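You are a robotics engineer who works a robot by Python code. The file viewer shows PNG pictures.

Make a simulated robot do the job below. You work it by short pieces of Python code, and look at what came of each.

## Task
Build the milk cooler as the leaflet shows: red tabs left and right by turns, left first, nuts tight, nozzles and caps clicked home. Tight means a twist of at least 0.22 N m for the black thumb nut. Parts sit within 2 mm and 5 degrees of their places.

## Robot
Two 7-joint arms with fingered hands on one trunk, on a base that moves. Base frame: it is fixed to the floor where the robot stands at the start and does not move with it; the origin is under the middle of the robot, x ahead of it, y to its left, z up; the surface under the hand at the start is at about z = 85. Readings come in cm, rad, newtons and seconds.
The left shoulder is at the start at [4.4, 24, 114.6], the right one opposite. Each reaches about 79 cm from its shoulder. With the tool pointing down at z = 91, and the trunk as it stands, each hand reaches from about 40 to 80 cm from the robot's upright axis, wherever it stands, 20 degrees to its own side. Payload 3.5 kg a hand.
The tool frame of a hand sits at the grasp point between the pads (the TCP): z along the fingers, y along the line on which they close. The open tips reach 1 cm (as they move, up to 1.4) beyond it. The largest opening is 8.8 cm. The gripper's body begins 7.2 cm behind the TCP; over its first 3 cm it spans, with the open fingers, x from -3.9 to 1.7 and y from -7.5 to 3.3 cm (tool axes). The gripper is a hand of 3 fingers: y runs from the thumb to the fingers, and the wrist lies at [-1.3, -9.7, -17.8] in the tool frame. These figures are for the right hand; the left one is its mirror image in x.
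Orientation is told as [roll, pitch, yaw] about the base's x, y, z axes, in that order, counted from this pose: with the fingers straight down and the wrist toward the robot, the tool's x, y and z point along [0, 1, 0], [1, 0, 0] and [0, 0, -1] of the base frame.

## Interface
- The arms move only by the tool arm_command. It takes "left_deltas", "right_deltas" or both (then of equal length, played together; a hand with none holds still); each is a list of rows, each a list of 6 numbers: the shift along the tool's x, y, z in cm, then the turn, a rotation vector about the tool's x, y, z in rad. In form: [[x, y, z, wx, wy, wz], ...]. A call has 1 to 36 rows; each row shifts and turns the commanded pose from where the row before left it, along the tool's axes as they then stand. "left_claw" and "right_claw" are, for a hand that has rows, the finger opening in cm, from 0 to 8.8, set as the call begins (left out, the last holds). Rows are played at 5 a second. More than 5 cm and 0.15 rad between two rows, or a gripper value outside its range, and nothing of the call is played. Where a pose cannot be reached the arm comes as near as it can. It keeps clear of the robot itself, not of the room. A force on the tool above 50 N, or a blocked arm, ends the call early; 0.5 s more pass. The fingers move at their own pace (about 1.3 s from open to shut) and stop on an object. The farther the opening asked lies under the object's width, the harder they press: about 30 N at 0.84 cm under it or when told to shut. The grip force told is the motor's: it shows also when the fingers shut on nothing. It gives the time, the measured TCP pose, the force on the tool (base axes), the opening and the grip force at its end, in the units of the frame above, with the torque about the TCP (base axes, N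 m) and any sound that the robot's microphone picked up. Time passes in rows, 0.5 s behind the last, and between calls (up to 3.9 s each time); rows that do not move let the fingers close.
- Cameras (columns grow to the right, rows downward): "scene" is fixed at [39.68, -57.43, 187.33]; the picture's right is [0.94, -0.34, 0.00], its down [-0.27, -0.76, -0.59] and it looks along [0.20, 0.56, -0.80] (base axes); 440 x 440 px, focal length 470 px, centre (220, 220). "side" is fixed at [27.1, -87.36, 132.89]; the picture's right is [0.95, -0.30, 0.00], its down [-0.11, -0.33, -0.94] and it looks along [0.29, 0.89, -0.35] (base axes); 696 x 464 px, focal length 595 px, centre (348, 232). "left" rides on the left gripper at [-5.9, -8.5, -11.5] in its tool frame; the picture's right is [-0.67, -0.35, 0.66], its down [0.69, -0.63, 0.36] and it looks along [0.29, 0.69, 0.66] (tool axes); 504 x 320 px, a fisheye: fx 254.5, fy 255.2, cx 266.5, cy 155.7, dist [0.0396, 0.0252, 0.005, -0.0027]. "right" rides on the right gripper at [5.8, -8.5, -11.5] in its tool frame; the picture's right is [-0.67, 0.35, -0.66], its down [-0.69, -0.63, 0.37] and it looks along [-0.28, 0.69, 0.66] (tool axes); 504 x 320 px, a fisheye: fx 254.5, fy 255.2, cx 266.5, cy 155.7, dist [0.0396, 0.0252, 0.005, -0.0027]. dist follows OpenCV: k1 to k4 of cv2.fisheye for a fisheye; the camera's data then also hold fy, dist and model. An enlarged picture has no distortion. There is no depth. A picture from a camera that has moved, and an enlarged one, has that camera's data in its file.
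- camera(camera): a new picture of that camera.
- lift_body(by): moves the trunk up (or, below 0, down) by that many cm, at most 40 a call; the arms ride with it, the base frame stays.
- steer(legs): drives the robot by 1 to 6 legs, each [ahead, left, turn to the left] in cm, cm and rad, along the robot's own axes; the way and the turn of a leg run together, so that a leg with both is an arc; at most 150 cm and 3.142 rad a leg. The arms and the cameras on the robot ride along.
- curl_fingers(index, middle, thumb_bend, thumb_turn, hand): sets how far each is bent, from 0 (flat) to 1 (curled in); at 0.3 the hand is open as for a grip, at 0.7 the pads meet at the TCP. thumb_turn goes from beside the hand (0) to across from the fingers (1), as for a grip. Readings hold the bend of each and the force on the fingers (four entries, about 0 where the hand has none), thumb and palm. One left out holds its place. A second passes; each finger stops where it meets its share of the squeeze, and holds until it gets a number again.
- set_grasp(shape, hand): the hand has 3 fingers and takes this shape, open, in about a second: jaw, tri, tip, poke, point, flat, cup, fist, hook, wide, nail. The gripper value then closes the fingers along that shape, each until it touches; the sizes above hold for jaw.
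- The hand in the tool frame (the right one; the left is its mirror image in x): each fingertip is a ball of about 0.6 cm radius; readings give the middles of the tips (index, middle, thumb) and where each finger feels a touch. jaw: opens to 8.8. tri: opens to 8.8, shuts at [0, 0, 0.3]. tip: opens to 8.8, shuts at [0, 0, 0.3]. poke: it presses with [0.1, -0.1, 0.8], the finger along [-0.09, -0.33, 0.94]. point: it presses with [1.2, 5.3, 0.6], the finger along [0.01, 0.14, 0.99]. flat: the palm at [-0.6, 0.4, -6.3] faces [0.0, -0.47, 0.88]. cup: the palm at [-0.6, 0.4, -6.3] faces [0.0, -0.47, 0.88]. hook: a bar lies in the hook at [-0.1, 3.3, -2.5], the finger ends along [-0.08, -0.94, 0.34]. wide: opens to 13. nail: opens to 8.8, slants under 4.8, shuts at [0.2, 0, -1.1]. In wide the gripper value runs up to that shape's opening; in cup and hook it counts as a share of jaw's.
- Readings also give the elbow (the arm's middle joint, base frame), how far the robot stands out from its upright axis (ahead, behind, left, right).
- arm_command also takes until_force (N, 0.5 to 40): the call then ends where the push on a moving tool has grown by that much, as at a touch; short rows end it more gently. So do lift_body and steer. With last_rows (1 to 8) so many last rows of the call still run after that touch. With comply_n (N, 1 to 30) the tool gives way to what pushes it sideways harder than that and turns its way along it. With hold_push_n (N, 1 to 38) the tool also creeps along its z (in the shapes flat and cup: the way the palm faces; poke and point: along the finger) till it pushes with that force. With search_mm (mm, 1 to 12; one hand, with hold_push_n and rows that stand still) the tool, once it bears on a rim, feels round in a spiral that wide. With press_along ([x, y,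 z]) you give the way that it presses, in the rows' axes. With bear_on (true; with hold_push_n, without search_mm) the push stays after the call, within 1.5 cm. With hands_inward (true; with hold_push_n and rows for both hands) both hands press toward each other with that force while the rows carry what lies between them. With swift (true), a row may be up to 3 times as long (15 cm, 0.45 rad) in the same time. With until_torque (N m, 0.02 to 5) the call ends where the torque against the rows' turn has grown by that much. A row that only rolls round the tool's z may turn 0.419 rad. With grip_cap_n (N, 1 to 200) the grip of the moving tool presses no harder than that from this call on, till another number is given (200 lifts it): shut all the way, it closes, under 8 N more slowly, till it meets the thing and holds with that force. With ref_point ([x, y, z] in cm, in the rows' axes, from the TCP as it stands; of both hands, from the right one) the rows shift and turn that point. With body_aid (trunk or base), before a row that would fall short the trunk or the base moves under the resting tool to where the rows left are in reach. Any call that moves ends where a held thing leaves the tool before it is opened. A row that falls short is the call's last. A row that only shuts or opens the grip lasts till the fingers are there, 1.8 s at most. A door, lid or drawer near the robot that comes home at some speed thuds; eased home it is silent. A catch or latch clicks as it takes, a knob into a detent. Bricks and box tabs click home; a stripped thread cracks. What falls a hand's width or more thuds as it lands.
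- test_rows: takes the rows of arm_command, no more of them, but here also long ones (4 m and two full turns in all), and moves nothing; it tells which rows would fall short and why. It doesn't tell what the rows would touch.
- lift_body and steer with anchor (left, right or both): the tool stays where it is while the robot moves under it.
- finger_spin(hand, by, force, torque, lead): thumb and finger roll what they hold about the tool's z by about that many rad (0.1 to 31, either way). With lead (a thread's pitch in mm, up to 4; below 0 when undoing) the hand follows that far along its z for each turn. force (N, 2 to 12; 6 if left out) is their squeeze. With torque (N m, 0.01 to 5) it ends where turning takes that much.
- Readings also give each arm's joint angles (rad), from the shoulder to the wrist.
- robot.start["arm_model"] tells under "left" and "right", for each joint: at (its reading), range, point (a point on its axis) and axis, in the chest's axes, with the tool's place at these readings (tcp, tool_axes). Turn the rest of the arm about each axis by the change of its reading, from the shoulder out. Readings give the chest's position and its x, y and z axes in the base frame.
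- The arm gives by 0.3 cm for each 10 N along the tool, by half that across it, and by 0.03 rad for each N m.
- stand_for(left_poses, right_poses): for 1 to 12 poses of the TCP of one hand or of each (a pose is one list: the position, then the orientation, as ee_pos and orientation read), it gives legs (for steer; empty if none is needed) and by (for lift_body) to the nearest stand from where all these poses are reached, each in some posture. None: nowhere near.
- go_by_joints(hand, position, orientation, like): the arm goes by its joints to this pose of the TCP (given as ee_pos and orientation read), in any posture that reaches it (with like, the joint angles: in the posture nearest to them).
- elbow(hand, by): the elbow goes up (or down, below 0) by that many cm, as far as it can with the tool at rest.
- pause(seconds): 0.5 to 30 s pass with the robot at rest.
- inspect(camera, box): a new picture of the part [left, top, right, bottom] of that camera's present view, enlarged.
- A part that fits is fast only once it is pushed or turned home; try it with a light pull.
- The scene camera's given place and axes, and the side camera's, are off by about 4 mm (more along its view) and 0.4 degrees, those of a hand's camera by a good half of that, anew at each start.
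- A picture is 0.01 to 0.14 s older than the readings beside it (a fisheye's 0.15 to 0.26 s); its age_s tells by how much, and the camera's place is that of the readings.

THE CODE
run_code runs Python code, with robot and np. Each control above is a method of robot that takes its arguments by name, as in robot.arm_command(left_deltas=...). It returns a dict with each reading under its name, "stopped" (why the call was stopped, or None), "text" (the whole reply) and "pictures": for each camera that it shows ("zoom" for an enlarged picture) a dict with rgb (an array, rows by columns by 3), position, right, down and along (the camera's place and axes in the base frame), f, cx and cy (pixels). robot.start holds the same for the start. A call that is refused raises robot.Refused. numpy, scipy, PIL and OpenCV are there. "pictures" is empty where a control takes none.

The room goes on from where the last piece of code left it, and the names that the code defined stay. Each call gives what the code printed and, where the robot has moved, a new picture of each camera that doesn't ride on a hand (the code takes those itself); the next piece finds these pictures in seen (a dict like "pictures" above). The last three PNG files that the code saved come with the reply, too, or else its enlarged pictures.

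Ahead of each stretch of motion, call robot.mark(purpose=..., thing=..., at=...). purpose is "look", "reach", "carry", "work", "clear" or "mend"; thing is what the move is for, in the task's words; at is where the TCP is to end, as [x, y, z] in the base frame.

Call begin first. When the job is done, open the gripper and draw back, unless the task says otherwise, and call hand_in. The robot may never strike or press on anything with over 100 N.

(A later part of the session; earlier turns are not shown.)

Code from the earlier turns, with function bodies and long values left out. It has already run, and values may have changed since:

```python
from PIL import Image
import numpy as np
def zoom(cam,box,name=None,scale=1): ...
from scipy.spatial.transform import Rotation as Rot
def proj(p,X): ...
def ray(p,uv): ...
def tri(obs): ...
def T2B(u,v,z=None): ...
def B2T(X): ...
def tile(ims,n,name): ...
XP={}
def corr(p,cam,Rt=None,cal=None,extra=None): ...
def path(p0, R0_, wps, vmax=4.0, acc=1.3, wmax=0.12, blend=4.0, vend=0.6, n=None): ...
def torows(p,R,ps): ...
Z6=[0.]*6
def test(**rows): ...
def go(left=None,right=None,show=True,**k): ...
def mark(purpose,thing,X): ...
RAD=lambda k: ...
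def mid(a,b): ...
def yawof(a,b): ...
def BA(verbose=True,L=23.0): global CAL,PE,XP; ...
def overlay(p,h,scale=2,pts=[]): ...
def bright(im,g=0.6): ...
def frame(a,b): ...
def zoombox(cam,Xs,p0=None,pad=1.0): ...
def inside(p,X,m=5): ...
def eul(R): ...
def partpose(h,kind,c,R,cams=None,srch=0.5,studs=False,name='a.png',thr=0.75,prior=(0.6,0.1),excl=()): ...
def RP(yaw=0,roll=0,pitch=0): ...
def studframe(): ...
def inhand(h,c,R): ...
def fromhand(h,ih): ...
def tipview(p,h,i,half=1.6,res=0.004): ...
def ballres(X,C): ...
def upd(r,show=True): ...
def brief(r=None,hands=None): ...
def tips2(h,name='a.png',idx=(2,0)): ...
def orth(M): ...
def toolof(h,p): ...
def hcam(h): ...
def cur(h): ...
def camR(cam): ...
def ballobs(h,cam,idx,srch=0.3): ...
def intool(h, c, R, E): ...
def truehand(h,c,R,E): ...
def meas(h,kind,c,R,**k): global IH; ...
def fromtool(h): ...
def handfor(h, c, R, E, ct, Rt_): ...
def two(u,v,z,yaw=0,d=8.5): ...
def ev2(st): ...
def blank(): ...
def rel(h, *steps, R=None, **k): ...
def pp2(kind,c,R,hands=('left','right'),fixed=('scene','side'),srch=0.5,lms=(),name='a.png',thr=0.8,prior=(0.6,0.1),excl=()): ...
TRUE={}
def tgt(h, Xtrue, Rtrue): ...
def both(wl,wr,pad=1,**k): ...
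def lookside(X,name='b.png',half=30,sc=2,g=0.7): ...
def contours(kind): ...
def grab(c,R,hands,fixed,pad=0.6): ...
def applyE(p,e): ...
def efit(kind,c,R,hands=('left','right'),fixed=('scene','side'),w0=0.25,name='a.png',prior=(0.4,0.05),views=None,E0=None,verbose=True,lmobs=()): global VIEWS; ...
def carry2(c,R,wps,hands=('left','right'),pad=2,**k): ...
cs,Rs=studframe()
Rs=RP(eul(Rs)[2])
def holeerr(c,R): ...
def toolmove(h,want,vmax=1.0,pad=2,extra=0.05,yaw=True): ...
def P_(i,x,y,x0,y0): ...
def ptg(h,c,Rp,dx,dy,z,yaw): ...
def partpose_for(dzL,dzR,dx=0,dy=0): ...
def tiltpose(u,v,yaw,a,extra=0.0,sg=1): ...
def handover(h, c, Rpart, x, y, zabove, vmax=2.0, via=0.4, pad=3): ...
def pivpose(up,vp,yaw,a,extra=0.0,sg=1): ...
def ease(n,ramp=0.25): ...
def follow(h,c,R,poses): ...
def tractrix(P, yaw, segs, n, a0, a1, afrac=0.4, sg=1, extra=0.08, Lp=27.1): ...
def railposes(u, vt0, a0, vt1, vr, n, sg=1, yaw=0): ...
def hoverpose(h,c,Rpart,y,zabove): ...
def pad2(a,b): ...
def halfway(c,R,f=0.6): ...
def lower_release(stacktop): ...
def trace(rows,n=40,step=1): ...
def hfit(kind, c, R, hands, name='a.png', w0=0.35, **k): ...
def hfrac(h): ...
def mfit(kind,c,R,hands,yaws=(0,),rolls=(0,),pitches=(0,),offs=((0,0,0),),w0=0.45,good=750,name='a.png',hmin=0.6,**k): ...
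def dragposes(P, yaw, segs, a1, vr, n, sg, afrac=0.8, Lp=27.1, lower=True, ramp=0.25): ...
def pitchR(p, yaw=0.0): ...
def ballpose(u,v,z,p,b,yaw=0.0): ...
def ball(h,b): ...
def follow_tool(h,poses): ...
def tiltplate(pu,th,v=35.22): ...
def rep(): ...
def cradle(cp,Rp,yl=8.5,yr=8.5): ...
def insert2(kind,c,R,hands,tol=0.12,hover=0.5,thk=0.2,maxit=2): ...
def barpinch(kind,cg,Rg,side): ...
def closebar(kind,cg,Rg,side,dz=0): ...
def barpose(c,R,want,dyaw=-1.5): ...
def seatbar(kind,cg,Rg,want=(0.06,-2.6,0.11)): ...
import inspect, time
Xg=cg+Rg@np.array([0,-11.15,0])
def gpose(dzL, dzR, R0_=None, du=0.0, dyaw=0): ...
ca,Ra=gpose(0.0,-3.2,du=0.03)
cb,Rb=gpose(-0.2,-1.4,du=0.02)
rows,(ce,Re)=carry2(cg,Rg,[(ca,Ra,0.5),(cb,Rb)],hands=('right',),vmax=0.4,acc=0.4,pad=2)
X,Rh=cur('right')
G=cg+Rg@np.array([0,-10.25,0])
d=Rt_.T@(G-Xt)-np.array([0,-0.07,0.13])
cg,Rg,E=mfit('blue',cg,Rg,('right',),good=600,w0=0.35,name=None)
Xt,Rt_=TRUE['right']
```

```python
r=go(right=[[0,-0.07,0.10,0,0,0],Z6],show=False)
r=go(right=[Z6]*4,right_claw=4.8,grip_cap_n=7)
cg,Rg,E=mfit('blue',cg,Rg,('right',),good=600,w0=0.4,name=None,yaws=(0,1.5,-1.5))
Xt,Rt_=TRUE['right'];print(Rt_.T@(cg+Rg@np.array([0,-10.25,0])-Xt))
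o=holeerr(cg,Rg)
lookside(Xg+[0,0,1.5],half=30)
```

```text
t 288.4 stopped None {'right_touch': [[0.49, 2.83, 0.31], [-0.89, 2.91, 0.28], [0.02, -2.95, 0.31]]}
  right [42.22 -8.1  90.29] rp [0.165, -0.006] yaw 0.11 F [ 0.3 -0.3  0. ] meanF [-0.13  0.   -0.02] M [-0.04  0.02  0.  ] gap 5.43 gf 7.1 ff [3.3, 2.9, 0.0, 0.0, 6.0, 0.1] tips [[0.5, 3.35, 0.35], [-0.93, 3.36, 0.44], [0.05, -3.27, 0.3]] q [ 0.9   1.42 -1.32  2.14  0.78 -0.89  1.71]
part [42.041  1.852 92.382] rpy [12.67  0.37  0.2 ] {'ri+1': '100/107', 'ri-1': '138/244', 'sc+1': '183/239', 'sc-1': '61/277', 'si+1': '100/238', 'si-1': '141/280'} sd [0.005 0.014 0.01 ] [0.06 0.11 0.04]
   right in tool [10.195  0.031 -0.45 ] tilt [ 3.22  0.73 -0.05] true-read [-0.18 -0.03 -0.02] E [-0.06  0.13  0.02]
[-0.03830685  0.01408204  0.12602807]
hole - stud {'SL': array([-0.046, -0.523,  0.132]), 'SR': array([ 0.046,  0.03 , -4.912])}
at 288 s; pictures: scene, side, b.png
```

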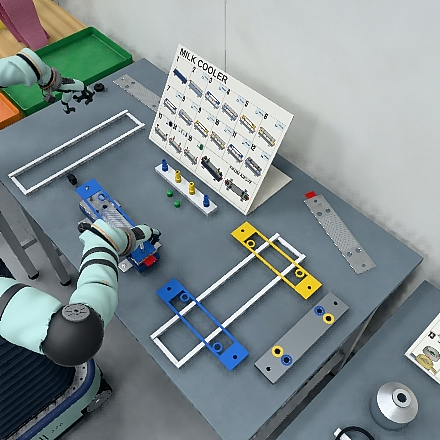

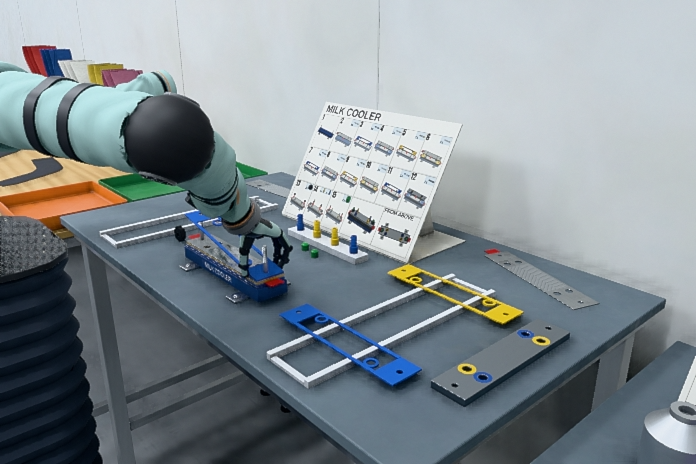

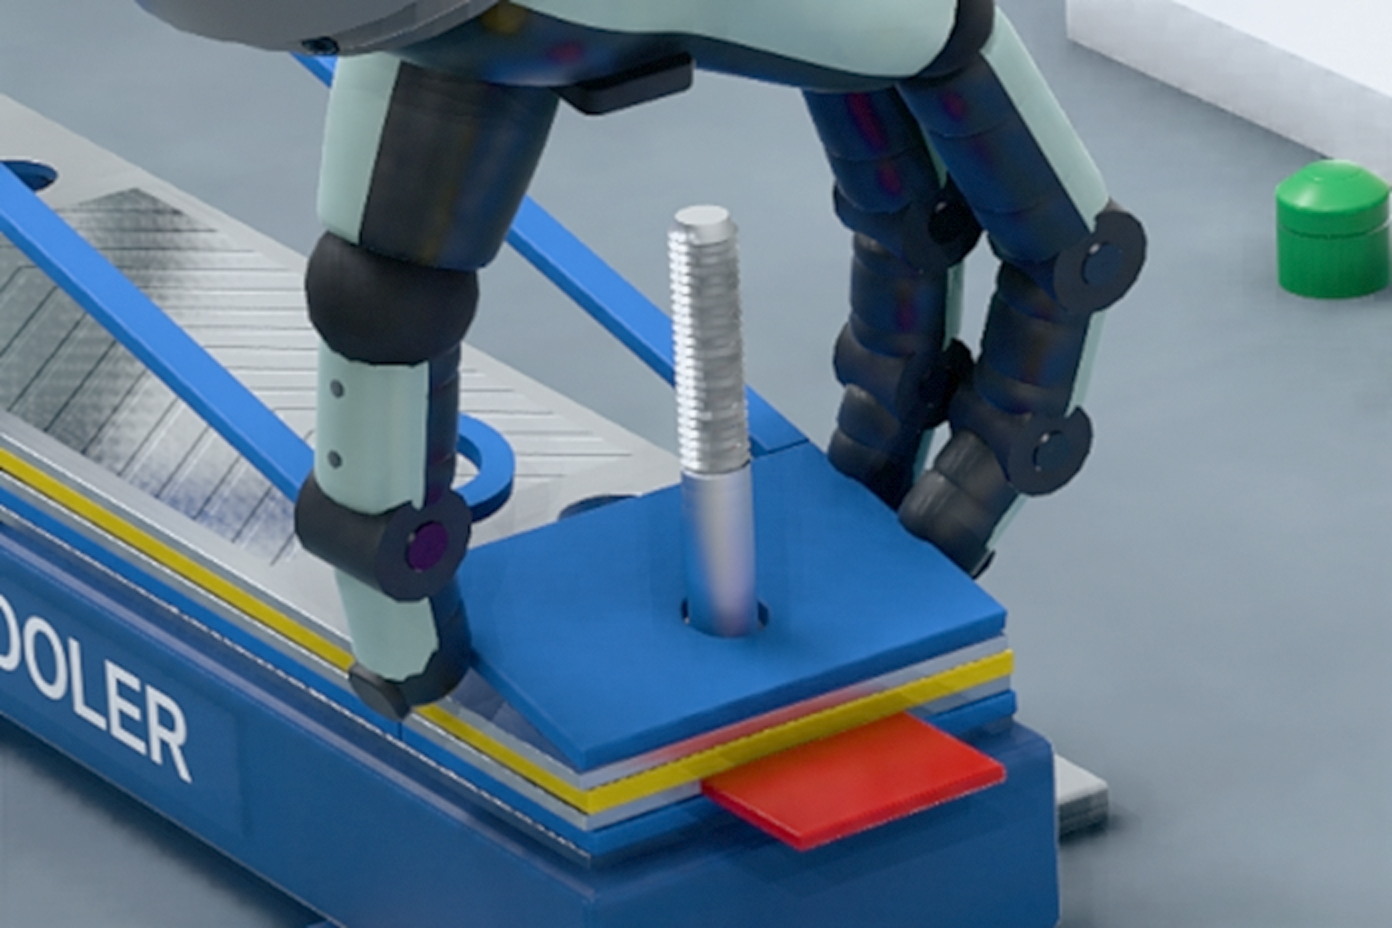

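```python
ca,Ra=gpose(0.25,-3.3,du=0.03);cb,Rb=gpose(0.05,-1.5,du=0.02)
ca=ca+T2B(0,0.02,0);cb=cb+T2B(0,0.02,0)
rows,(ce,Re)=carry2(cg,Rg,[(ca,Ra,0.5),(cb,Rb)],hands=('right',),vmax=0.3,acc=0.25,pad=2)
print(len(rows['right']))
r=go(**rows,until_force=5)
cg,Rg,E=mfit('blue',ce,Re,('right',),good=700,w0=0.45,rolls=(0,3,-3,-6,6,9),offs=((0,0,0),(0,0,-0.7),(0,0,-1.5)))
o=holeerr(cg,Rg)
```

```text
8
t 290.4 stopped None {'right_touch': [[0.46, 2.88, 0.38], [-0.81, 2.89, 0.35], [0.01, -2.95, 0.28]]}
  right [42.08 -8.2  93.43] rp [0.014, -0.006] yaw 0.22 F [-0.4  0.7 -0.8] meanF [0.05 0.1  0.02] M [ 0.03 -0.03 -0.02] gap 5.31 gf 6.9 ff [3.6, 3.1, 0.1, 0.0, 6.6, 0.0] tips [[0.5, 3.35, 0.35], [-0.93, 3.33, 0.36], [-0.01, -3.37, 0.18]] q [ 1.01  1.42 -1.32  2.23  0.93 -1.16  1.73]
part [42.086  2.065 92.765] rpy [-3.61  0.4  -0.42] {'ri+1': '135/191', 'ri-1': '116/244', 'sc+1': '138/240', 'sc-1': '87/281', 'si+1': '171/223', 'si-1': '163/271'} sd [0.006 0.012 0.008] [0.04 0.09 0.03]
   right in tool [10.228  0.08   0.929] tilt [-4.48  0.76 -0.66] true-read [-0.04  0.02  0.11] E [-0.09  0.17  0.06]
hole - stud {'SL': array([ 0.1  , -0.052, -2.73 ]), 'SR': array([-0.011, -0.013, -1.284])}
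at 290 s; pictures: scene, side, a.png
```

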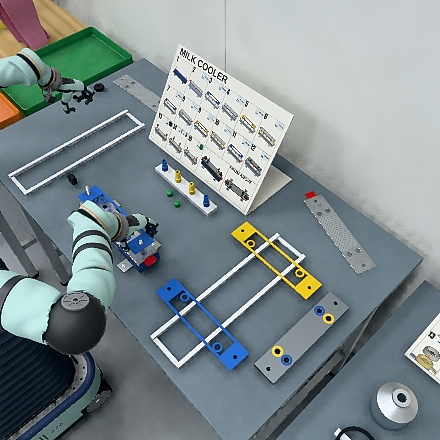

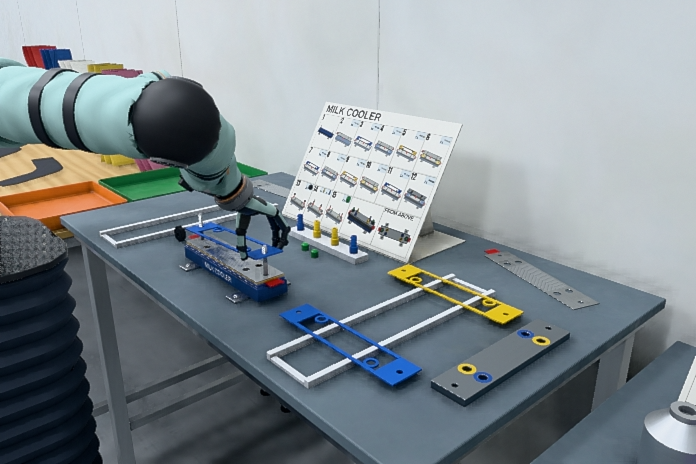

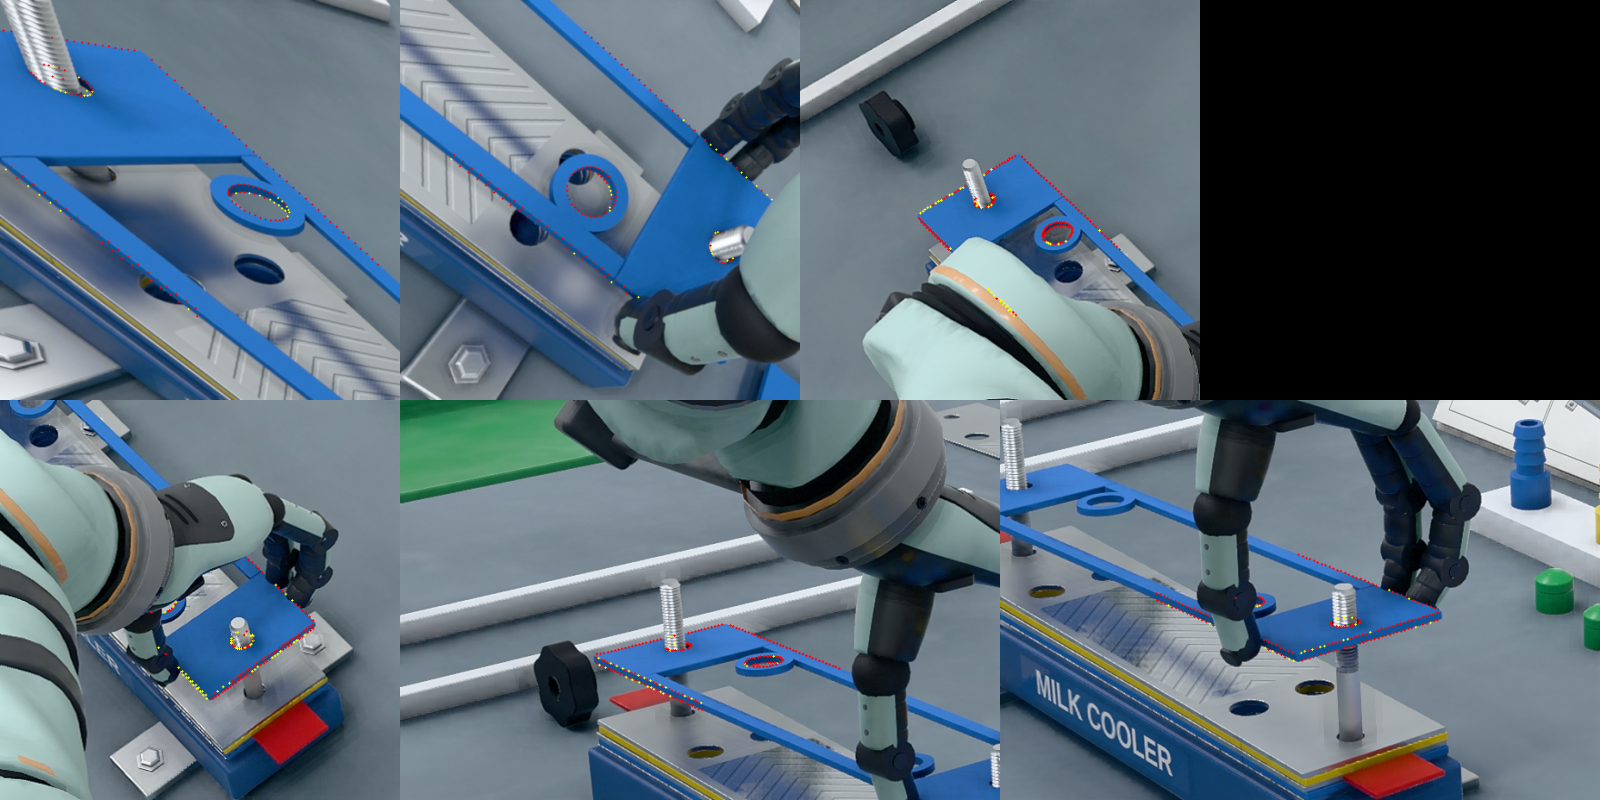

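```python
mark('carry','blue gasket',cur('right')[0]-[0,0,3.3])
r=go(right=rel('right',(0.03,0.02,-3.3),vmax=0.7,acc=0.4),until_force=4)
mark('clear','blue gasket',cur('right')[0]+[0,0,7])
r=go(right=[Z6]*3,right_claw=7.2,grip_cap_n=7)
cg,Rg,E=mfit('blue',np.r_[cs[:2],89.42],Rs,('right',),good=600,w0=0.35)
o=holeerr(cg,Rg)
```

```text
t 292.1 stopped None {'right_touch': [[0.5, 2.87, 0.31], [-0.95, 2.95, 0.23], [-0.15, -2.89, 0.19]]}
  right [42.14 -8.06 90.08] rp [0.014, -0.006] yaw 0.22 F [0.2 0.2 0.3] meanF None M [-0.01 -0.01  0.02] gap 5.31 gf 6.6 ff [3.5, 3.1, 0.0, 0.0, 6.6, 0.1] tips [[0.5, 3.35, 0.35], [-0.93, 3.33, 0.36], [-0.15, -3.45, 0.19]] q [ 0.94  1.36 -1.33  2.17  0.83 -1.13  1.75]
t 293.6 stopped None {}
  right [42.13 -8.04 90.1 ] rp [0.015, -0.006] yaw 0.22 F [-0.1 -0.8  0.3] meanF [ 0.18 -0.04 -0.19] M [ 0.05 -0.02  0.  ] gap 7.08 gf 0.1 ff [0.0, 0.0, 0.0, 0.1, 0.0, 0.0] tips [[0.59, 4.25, 0.39], [-0.84, 4.23, 0.35], [0.05, -4.25, 0.14]] q [ 0.94  1.36 -1.33  2.17  0.83 -1.13  1.75]
part [42.029  2.103 89.544] rpy [0.   0.29 0.26] {'ri+1': '115/167', 'ri-1': '133/244', 'sc+1': '126/241', 'sc-1': '120/281', 'si+1': '179/232', 'si-1': '174/275'} sd [0.005 0.012 0.008] [0.04 0.09 0.03]
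   right in tool [ 1.0183e+01 -3.0000e-03  8.6400e-01] tilt [-0.89  0.73 -0.03] true-read [-0.05 -0.05  0.15] E [-0.13  0.07 -0.04]
hole - stud {'SL': array([-0.088,  0.008, -5.227]), 'SR': array([ 6.200e-02,  2.000e-03, -5.229e+00])}
at 294 s; pictures: scene, side, a.png
```

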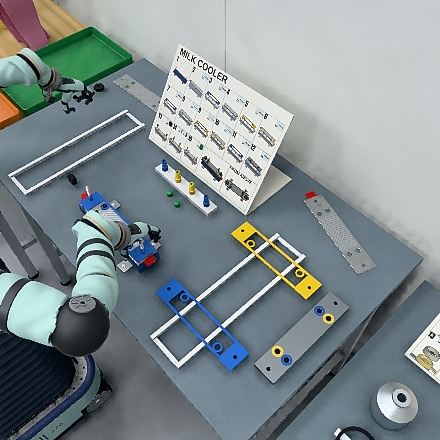

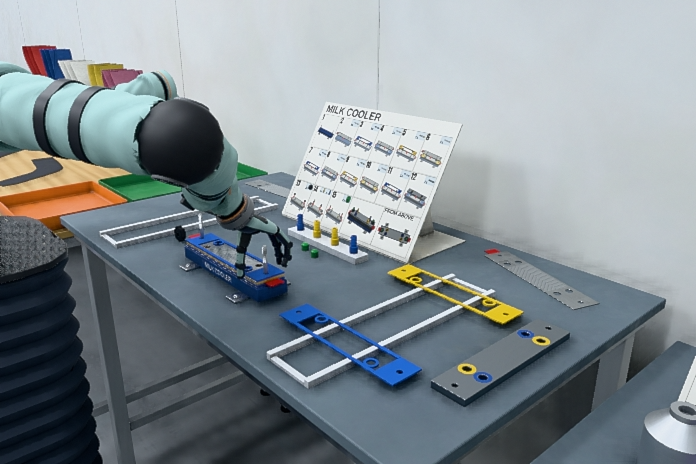

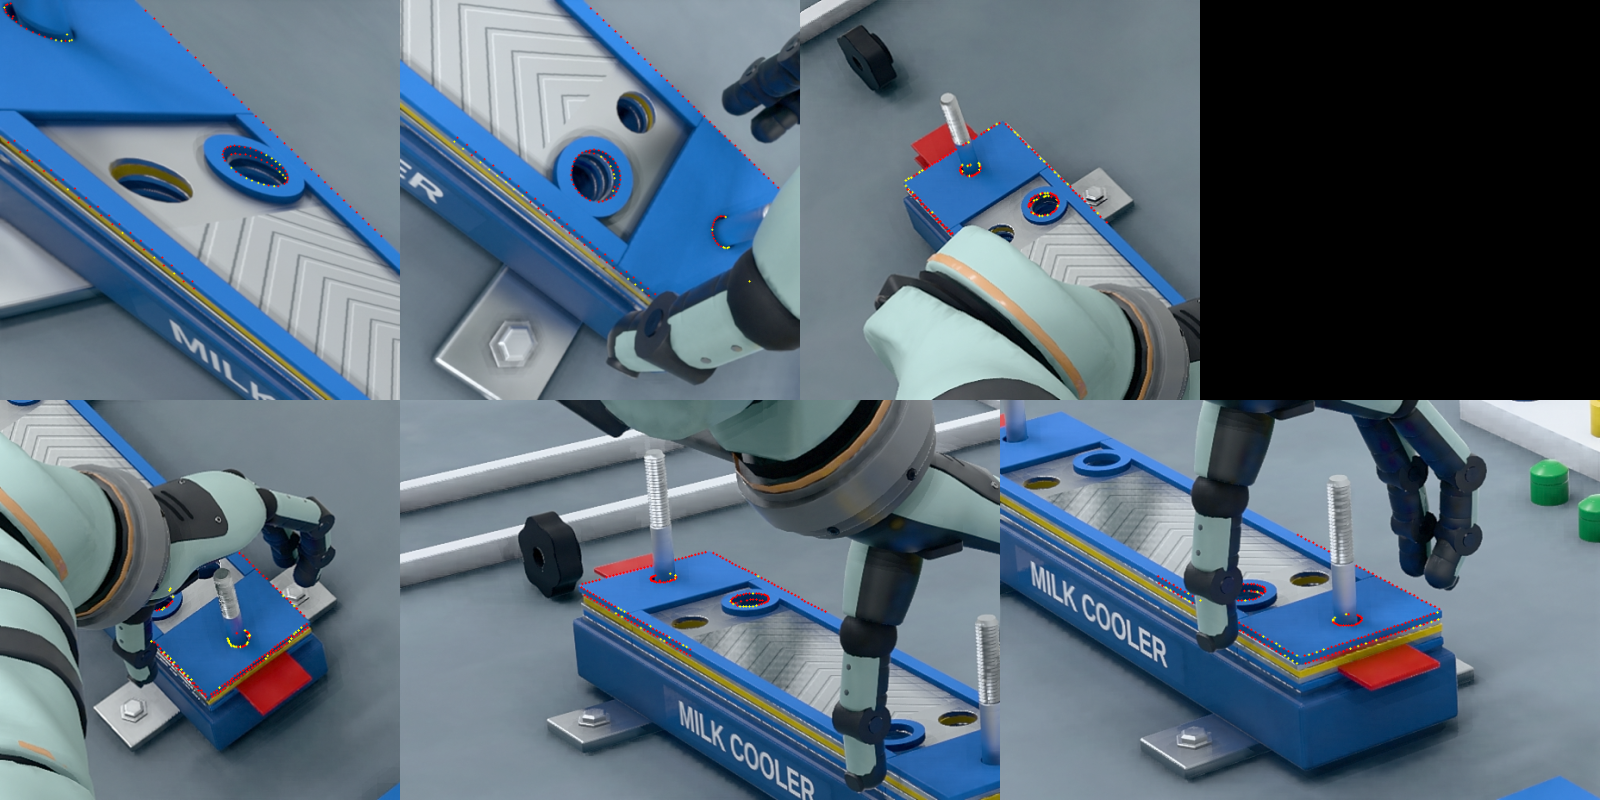

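```python
STACK=89.54
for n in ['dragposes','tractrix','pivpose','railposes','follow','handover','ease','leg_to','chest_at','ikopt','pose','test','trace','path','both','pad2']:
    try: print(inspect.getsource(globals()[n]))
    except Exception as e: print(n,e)
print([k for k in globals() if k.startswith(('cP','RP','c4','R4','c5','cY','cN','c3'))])
print({k:B2T(v).round(2) for k,v in XP.items()})
```

```text
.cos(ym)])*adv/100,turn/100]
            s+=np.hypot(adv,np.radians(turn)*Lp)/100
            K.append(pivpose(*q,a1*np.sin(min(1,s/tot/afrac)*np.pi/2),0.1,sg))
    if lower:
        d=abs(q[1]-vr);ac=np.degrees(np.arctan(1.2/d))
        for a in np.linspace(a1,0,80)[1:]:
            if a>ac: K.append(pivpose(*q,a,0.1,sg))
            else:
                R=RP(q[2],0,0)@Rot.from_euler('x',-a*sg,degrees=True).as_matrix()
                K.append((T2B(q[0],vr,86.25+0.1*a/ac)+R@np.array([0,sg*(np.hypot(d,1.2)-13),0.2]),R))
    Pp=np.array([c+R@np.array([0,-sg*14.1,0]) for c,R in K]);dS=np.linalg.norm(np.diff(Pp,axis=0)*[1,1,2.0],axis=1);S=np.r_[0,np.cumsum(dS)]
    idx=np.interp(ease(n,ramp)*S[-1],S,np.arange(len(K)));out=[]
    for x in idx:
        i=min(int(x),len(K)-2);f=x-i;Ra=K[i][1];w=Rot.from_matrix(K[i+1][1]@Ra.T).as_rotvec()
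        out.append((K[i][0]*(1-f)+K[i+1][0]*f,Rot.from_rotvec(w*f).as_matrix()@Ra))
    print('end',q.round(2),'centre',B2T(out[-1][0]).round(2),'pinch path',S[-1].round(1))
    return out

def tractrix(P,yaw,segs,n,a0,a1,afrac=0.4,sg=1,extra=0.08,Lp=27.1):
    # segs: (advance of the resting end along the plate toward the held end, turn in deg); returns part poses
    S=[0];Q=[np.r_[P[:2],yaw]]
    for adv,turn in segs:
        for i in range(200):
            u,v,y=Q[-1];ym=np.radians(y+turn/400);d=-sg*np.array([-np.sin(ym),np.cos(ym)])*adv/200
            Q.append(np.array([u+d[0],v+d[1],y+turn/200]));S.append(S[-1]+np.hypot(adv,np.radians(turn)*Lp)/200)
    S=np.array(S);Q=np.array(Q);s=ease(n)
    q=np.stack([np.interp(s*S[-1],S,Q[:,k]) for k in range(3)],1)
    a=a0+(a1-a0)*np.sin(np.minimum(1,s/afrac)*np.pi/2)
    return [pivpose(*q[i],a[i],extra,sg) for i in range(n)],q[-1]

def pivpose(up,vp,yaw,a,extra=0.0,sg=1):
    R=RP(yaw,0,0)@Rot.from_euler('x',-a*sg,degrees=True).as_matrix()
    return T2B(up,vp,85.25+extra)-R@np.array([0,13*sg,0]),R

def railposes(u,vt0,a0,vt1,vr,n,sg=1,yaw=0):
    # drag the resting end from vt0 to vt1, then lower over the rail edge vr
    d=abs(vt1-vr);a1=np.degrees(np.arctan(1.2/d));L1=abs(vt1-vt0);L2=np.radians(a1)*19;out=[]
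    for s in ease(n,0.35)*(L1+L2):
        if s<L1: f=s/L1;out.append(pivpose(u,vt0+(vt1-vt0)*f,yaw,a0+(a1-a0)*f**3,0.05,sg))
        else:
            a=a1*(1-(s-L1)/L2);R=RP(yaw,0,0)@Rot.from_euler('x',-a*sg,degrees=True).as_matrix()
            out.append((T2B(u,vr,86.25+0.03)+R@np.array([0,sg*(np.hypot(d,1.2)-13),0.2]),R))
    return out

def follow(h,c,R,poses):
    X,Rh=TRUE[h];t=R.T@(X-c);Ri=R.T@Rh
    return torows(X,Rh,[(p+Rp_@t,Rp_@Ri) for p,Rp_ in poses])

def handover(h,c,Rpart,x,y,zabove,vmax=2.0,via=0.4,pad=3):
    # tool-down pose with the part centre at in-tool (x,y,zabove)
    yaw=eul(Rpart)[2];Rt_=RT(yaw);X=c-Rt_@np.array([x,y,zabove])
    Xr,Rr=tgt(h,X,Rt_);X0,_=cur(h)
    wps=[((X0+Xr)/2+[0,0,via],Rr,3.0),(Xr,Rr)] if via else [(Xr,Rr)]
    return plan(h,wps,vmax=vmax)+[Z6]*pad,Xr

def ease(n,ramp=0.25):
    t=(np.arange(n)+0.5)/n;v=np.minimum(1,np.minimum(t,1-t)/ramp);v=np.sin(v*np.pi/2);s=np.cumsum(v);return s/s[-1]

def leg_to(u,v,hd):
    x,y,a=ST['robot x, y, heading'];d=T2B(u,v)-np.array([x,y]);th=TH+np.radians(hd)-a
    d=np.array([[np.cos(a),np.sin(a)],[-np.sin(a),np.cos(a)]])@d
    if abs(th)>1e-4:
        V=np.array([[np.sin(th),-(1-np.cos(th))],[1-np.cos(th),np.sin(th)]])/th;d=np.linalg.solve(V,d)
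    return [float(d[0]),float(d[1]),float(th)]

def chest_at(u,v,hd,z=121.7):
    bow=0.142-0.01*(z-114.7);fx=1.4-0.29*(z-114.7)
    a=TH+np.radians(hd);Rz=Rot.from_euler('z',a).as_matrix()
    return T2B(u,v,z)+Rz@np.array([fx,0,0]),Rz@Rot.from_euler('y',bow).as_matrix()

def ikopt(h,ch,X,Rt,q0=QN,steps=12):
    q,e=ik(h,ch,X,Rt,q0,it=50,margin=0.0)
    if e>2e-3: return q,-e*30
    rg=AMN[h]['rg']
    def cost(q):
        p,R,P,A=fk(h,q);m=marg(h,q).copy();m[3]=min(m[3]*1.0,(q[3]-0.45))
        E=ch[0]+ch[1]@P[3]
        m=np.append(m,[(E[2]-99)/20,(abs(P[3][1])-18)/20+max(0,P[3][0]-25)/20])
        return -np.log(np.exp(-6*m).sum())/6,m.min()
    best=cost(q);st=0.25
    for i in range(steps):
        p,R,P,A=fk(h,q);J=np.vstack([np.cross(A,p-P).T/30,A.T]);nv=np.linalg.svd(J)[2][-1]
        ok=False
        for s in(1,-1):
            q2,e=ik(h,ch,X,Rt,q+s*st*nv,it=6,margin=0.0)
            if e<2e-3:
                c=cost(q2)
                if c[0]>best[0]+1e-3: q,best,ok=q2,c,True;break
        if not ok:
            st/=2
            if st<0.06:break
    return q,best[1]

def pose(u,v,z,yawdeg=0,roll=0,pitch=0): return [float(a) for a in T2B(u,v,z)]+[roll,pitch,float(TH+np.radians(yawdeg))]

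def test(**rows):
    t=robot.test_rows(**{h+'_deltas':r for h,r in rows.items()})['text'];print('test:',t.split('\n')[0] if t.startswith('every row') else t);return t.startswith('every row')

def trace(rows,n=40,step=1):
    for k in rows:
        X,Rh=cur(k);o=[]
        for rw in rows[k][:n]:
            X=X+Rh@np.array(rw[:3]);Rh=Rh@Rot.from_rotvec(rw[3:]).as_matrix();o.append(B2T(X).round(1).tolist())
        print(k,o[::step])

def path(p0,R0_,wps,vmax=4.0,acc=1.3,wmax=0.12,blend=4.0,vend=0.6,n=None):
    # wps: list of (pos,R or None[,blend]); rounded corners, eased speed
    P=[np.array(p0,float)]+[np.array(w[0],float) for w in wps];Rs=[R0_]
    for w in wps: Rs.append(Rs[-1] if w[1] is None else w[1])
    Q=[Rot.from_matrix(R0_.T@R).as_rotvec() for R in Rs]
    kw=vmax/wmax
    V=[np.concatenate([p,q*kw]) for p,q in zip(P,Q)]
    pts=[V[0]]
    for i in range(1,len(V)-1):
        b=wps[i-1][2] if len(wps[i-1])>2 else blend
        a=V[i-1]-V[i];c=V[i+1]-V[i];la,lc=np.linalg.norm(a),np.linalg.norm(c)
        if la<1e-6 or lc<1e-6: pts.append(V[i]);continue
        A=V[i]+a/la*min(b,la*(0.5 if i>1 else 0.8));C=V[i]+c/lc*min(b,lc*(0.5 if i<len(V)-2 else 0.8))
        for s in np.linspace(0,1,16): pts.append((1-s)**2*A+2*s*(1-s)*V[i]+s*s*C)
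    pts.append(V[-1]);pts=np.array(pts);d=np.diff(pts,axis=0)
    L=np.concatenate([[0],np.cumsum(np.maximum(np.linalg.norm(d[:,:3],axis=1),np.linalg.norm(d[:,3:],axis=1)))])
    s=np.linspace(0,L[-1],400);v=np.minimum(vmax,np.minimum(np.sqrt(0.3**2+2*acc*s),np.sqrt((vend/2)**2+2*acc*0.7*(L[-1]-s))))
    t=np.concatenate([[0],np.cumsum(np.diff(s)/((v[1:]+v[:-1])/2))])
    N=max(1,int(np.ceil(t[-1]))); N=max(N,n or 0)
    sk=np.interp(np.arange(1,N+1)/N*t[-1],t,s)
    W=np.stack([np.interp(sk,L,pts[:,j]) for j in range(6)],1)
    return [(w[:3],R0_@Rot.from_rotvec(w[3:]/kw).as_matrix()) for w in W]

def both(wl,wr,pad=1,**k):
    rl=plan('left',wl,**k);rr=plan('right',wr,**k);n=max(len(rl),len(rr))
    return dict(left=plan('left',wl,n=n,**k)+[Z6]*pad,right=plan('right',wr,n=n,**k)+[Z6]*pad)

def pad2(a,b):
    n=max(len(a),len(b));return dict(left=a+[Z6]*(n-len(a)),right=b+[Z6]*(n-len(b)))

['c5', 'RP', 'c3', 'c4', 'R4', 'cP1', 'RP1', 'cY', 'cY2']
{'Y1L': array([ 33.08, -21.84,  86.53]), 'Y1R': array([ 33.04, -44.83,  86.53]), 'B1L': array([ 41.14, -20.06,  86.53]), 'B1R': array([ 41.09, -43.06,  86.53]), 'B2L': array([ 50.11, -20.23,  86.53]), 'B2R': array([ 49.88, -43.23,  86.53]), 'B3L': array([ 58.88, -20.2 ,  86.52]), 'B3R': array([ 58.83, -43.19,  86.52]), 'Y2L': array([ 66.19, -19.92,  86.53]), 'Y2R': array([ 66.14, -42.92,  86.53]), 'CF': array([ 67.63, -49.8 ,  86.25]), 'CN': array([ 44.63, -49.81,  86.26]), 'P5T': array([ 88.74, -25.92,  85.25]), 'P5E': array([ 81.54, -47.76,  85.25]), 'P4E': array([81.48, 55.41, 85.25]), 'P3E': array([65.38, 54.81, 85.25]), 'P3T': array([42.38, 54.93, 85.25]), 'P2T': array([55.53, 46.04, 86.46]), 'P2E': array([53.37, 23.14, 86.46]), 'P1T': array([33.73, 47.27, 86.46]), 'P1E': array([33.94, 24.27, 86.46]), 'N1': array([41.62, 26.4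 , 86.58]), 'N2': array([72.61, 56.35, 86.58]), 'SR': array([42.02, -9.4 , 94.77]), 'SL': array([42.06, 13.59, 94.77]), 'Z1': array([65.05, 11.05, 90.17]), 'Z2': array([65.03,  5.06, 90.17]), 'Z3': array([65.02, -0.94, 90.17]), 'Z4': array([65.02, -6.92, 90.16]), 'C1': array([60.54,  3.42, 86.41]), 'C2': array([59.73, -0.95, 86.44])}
at 294 s; pictures: none, as the robot has not moved
```

```python
p=zoombox('scene',[40,40,200,200]) if False else zoom('scene',[30,40,200,210])
Image.fromarray(bright(p['rgb'],0.8)).resize((900,900),Image.BICUBIC).save('a.png')
p=hcam('left');Image.fromarray(bright(p['rgb'],0.8)).resize((1008,640),Image.BICUBIC).save('b.png')
```

```text
at 294 s; pictures: a.png, b.png
```

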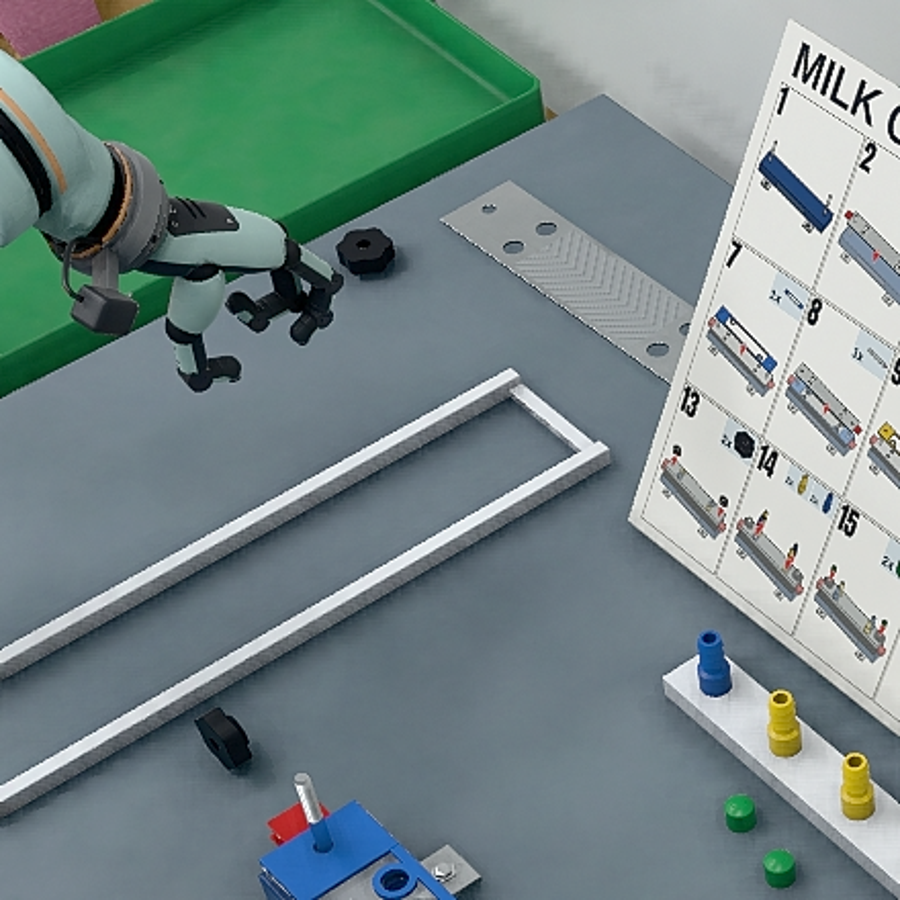

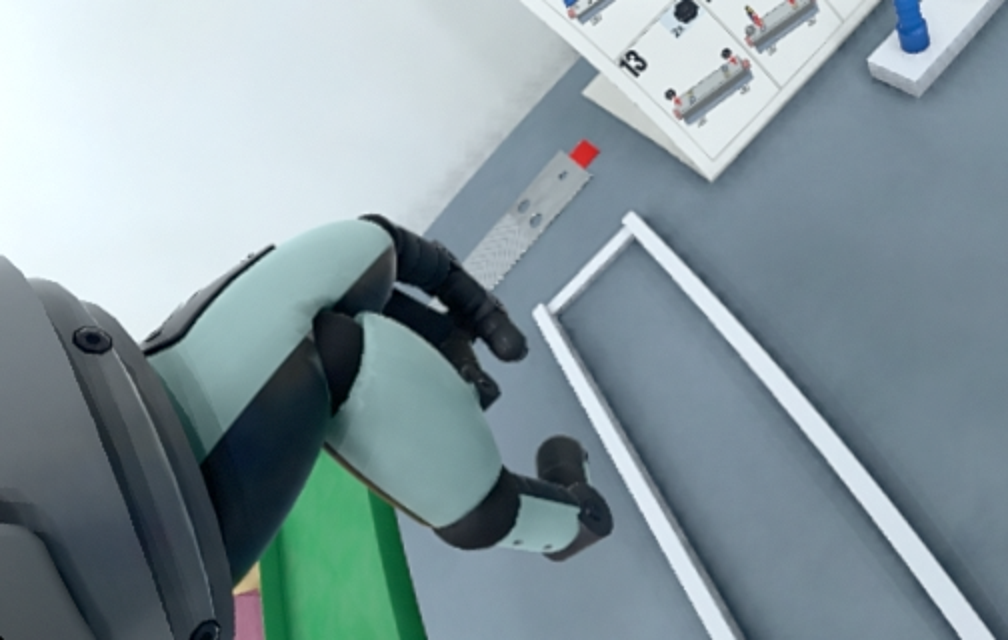

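```python
src=inspect.getsource(dragposes);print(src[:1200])
c4=T2B(81.9,43.9,85.25);R4=RP(2,0,0)
c4,R4,E=mfit('plate',c4,R4,('left',),good=500,w0=0.5,yaws=(0,2,-2))
print(eul(R4),B2T(c4+R4@np.array([0,-14,0])))
```

```text
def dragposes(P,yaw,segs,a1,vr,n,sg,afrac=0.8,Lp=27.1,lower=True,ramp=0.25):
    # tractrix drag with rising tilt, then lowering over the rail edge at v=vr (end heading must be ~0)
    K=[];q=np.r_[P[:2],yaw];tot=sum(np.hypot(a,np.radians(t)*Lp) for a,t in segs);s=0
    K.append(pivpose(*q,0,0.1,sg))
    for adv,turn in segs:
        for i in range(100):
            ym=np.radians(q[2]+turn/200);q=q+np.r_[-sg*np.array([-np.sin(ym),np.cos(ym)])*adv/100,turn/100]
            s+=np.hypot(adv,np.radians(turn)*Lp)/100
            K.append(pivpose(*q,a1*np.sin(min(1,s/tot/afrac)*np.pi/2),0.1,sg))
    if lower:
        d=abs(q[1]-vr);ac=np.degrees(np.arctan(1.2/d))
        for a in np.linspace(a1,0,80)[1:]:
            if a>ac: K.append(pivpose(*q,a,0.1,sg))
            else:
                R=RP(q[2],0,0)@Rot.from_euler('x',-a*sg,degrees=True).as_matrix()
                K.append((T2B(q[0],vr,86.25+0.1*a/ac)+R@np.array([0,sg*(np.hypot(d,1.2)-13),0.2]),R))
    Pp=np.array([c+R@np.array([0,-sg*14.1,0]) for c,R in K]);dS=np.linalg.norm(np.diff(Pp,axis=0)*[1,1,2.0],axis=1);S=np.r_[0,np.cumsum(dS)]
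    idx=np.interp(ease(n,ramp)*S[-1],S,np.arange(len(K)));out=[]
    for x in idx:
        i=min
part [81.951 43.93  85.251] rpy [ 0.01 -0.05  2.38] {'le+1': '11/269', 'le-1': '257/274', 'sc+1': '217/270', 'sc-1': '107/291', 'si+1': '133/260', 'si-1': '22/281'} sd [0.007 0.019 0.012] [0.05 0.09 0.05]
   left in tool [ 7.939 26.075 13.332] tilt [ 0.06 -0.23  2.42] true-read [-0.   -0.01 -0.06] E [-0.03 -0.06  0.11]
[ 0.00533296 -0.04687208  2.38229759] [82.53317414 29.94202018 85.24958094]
at 294 s; pictures: a.png
```

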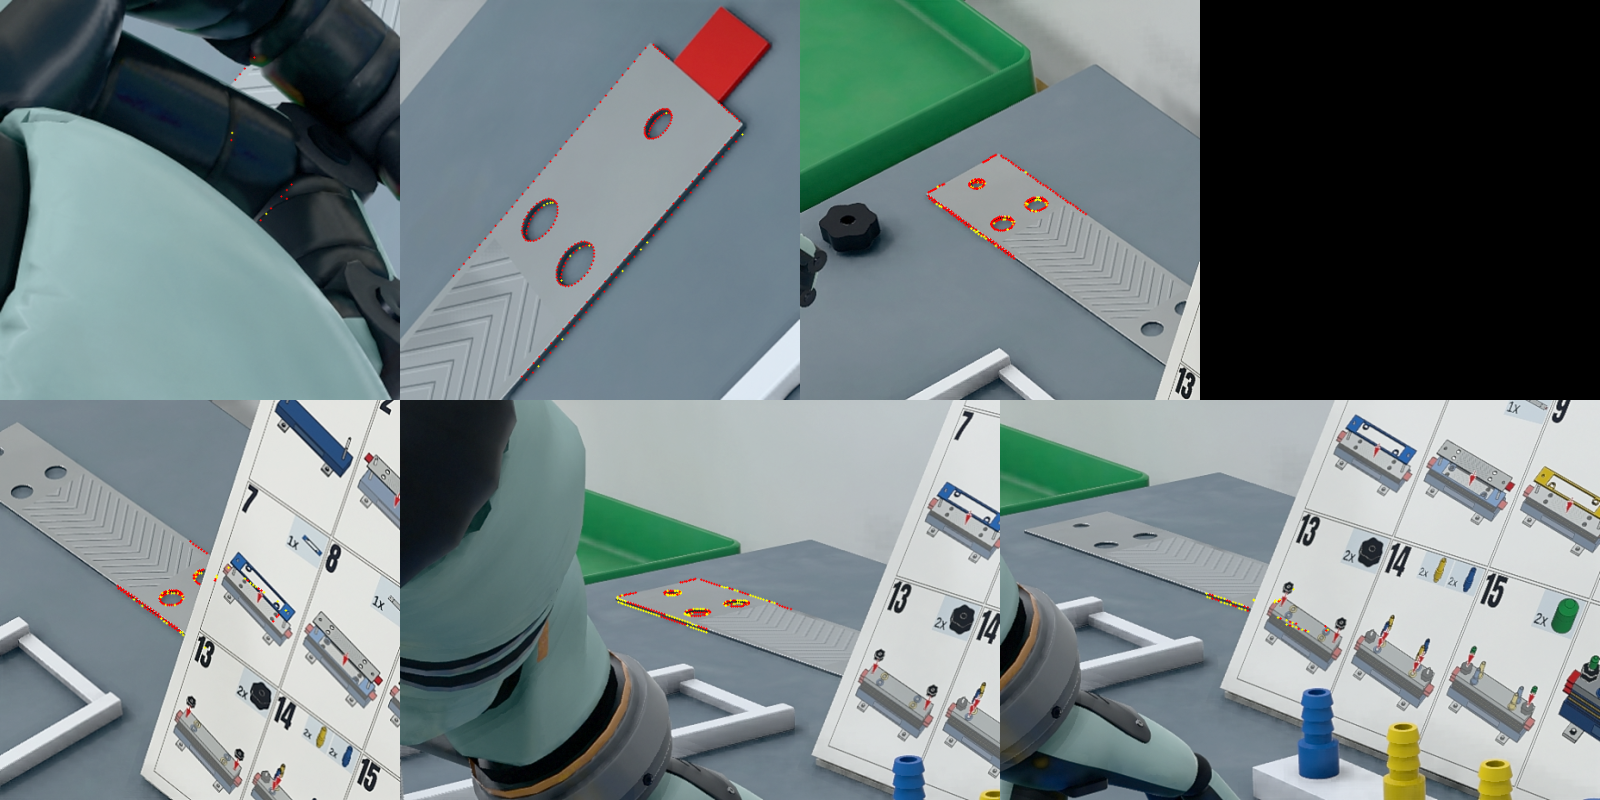

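```python
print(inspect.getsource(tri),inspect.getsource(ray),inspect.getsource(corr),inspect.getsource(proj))
ims=[];PP={}
for cam,uv in (('scene',(180,43)),('scene',(151,138)),('side',(327,102)),('side',(282,214))):
    W,H=(440,440) if cam=='scene' else (696,464)
    b=[uv[0]-12*W//H,uv[1]-12,uv[0]+12*W//H,uv[1]+12]
    p=zoom(cam,b);PP[(cam,uv)]=p;ims.append(p['rgb']);print(p['rgb'].shape)
tile(ims,2,'a.png')
```

```text
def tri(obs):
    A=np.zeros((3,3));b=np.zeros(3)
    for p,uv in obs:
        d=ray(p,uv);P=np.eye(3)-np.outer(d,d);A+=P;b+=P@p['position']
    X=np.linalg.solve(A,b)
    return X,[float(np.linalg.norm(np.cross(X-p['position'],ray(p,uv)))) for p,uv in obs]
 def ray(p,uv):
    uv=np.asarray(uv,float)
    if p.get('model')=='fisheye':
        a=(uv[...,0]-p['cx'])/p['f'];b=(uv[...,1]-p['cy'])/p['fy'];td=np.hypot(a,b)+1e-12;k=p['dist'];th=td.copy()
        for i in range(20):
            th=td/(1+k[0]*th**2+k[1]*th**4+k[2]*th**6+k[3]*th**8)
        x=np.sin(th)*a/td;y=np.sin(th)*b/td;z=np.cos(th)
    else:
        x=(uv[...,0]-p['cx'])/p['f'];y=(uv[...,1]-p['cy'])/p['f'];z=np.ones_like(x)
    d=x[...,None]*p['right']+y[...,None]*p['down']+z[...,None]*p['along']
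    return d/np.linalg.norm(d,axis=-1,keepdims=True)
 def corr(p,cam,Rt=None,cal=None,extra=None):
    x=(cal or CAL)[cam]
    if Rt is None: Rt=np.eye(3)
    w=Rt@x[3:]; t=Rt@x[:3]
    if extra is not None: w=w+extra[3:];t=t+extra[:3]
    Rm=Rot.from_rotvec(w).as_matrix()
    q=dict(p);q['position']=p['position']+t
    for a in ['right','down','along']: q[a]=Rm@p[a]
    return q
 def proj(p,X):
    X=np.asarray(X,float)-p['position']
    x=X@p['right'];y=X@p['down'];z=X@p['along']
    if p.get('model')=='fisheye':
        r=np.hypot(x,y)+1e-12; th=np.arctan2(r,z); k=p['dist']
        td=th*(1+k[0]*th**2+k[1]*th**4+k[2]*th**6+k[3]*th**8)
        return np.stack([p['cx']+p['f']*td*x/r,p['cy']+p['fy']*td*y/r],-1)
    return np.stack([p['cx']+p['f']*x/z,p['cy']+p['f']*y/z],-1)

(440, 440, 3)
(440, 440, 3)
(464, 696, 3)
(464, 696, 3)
at 294 s; pictures: a.png
```

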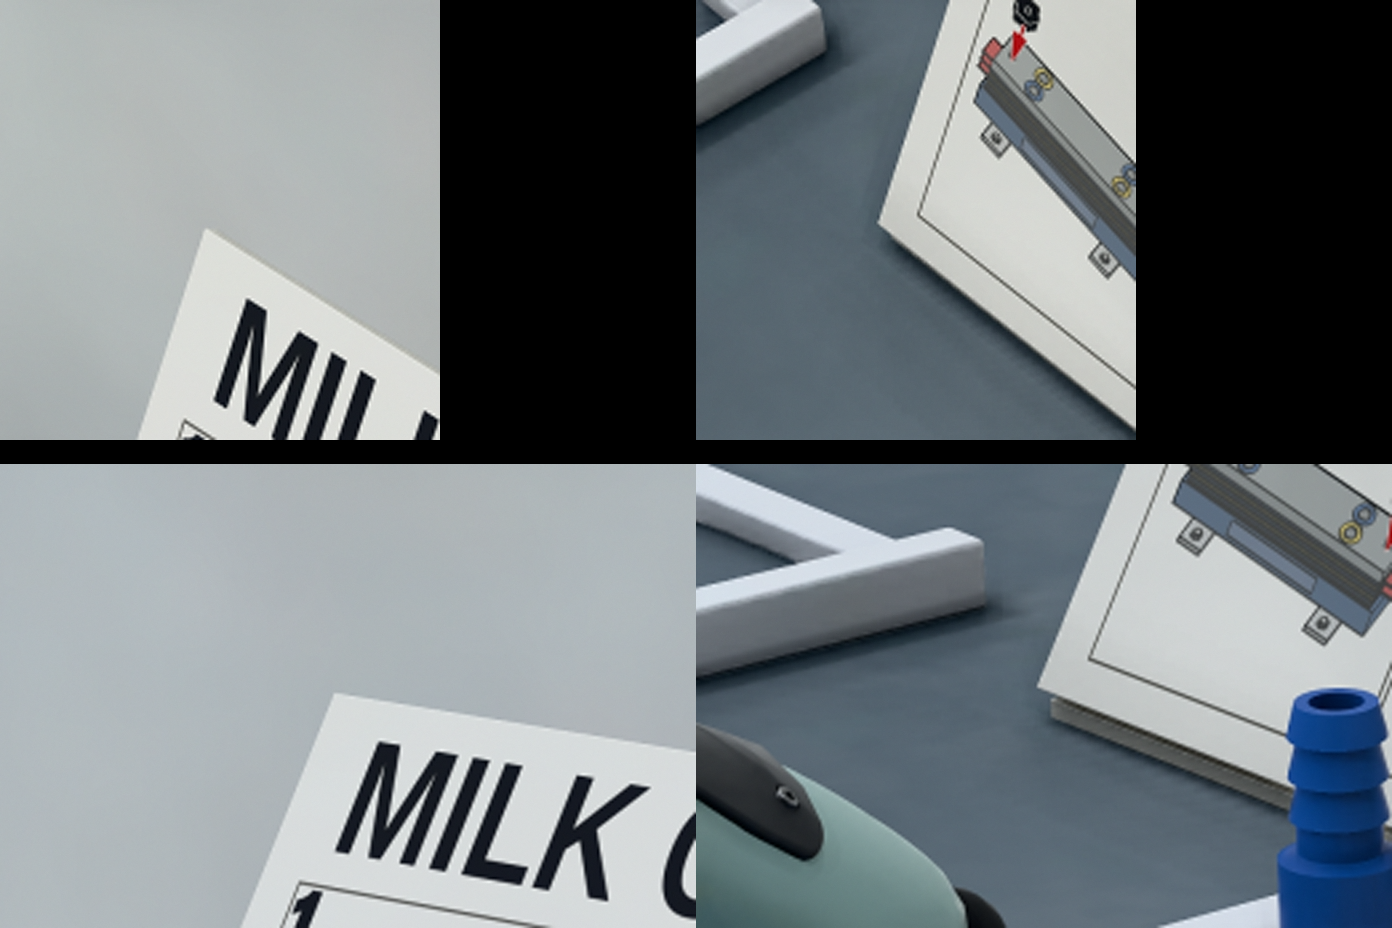

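```python
K=list(PP)
LT,e=tri([(corr(PP[K[0]],'scene'),(205,228)),(corr(PP[K[2]],'side'),(334,693-464))]);print(B2T(LT),e)
LB,e=tri([(corr(PP[K[1]],'scene'),(878-696,222)),(corr(PP[K[3]],'side'),(1038-696,688-464))]);print(B2T(LB),e)
LT=B2T(LT);LB=B2T(LB)
def dragK(P,yaw,segs,a1,sg,afrac=0.3,Lp=27.1,m=12):
    K=[];q=np.r_[P[:2],yaw];tot=sum(np.hypot(a,np.radians(t)*Lp) for a,t in segs);s=0
    K.append(pivpose(*q,0,0.0,sg));Q=[q]
    for adv,turn in segs:
        for i in range(m):
            ym=np.radians(q[2]+turn/m/2);q=q+np.r_[-sg*np.array([-np.sin(ym),np.cos(ym)])*adv/m,turn/m]
            s+=np.hypot(adv,np.radians(turn)*Lp)/m
            K.append(pivpose(*q,a1*np.sin(min(1,s/tot/afrac)*np.pi/2),0.0,sg));Q.append(q)
    return K,np.array(Q),tot
gx,gy=np.meshgrid(np.linspace(-2.9,2.9,7),np.linspace(-13,13,53));PL=np.c_[gx.ravel(),gy.ravel(),np.full(gx.size,-0.2)]
RTB=np.array([B2T(e) for e in np.eye(3)]).T
def clear(K):
    n2=9;rk=9;n1=9
    for c,R in K:
        W=(c+PL@R.T)@RTB.T;z=W[:,2]-85.05
        d=np.hypot(W[:,0]-72.61,W[:,1]-56.35)-1.85;n2=min(n2,np.maximum(d,z-1.55).min())
        d=np.maximum(np.maximum(W[:,0]-72.6,30.4-W[:,0]),np.maximum(W[:,1]-40.15,30.2-W[:,1]));rk=min(rk,np.maximum(d,z-1.2).min())
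        d=np.hypot(W[:,0]-43,W[:,1]-26)-2.0;n1=min(n1,np.maximum(d,z-3.7).min())
    return round(n2,2),round(rk,2),round(n1,2)
F4=B2T(c4+R4@np.array([0,13,0]));print(F4)
for segs in ([(0,-35),(8,-15),(10,-15),(6,0),(0,35)],[(2,-40),(10,-20),(12,-5),(2,38)],[(2,-42),(10,-22),(12,-6),(2,67.6)],[(1,-45),(10,-20),(14,-12),(2,74.6)],[(1,-45),(10,-20),(14,-12),(2,55)]):
    K,Q,tot=dragK(F4,2.38,segs,10,1)
    print(segs,'end',Q[-1].round(1),'c',B2T(K[-1][0]).round(1),'len',round(tot),'ymin',Q[:,2].min().round(),clear(K))
```

```text
[ 84.96239939  25.79094652 111.59044394] [0.0026936771168966263, 0.0026936771168727734]
[70.03451353 25.56380631 85.57738902] [0.005971938299655052, 0.005971938299662411]
[81.41086425 56.91868444 85.25209404]
[(0, -35), (8, -15), (10, -15), (6, 0), (0, 35)] end [ 62.8  42.4 -27.6] c [56.8 31.  87.5] len 62 ymin -63.0 (np.float64(1.78), np.float64(-0.94), np.float64(0.38))
[(2, -40), (10, -20), (12, -5), (2, 38)] end [ 61.7  40.9 -24.6] c [56.4 29.3 87.5] len 63 ymin -63.0 (np.float64(2.18), np.float64(-1.02), np.float64(0.3))
[(2, -42), (10, -22), (12, -6), (2, 67.6)] end [61.2 42.1 -0. ] c [61.2 29.2 87.5] len 79 ymin -68.0 (np.float64(1.9), np.float64(-0.76), np.float64(0.38))
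[(1, -45), (10, -20), (14, -12), (2, 74.6)] end [59.  43.4 -0. ] c [59.  30.6 87.5] len 86 ymin -75.0 (np.float64(1.05), np.float64(-0.5), np.float64(0.28))
[(1, -45), (10, -20), (14, -12), (2, 55)] end [ 58.7  43.6 -19.6] c [54.4 31.5 87.5] len 76 ymin -75.0 (np.float64(1.05), np.float64(-0.59), np.float64(0.19))
at 294 s; pictures: none, as the robot has not moved
```

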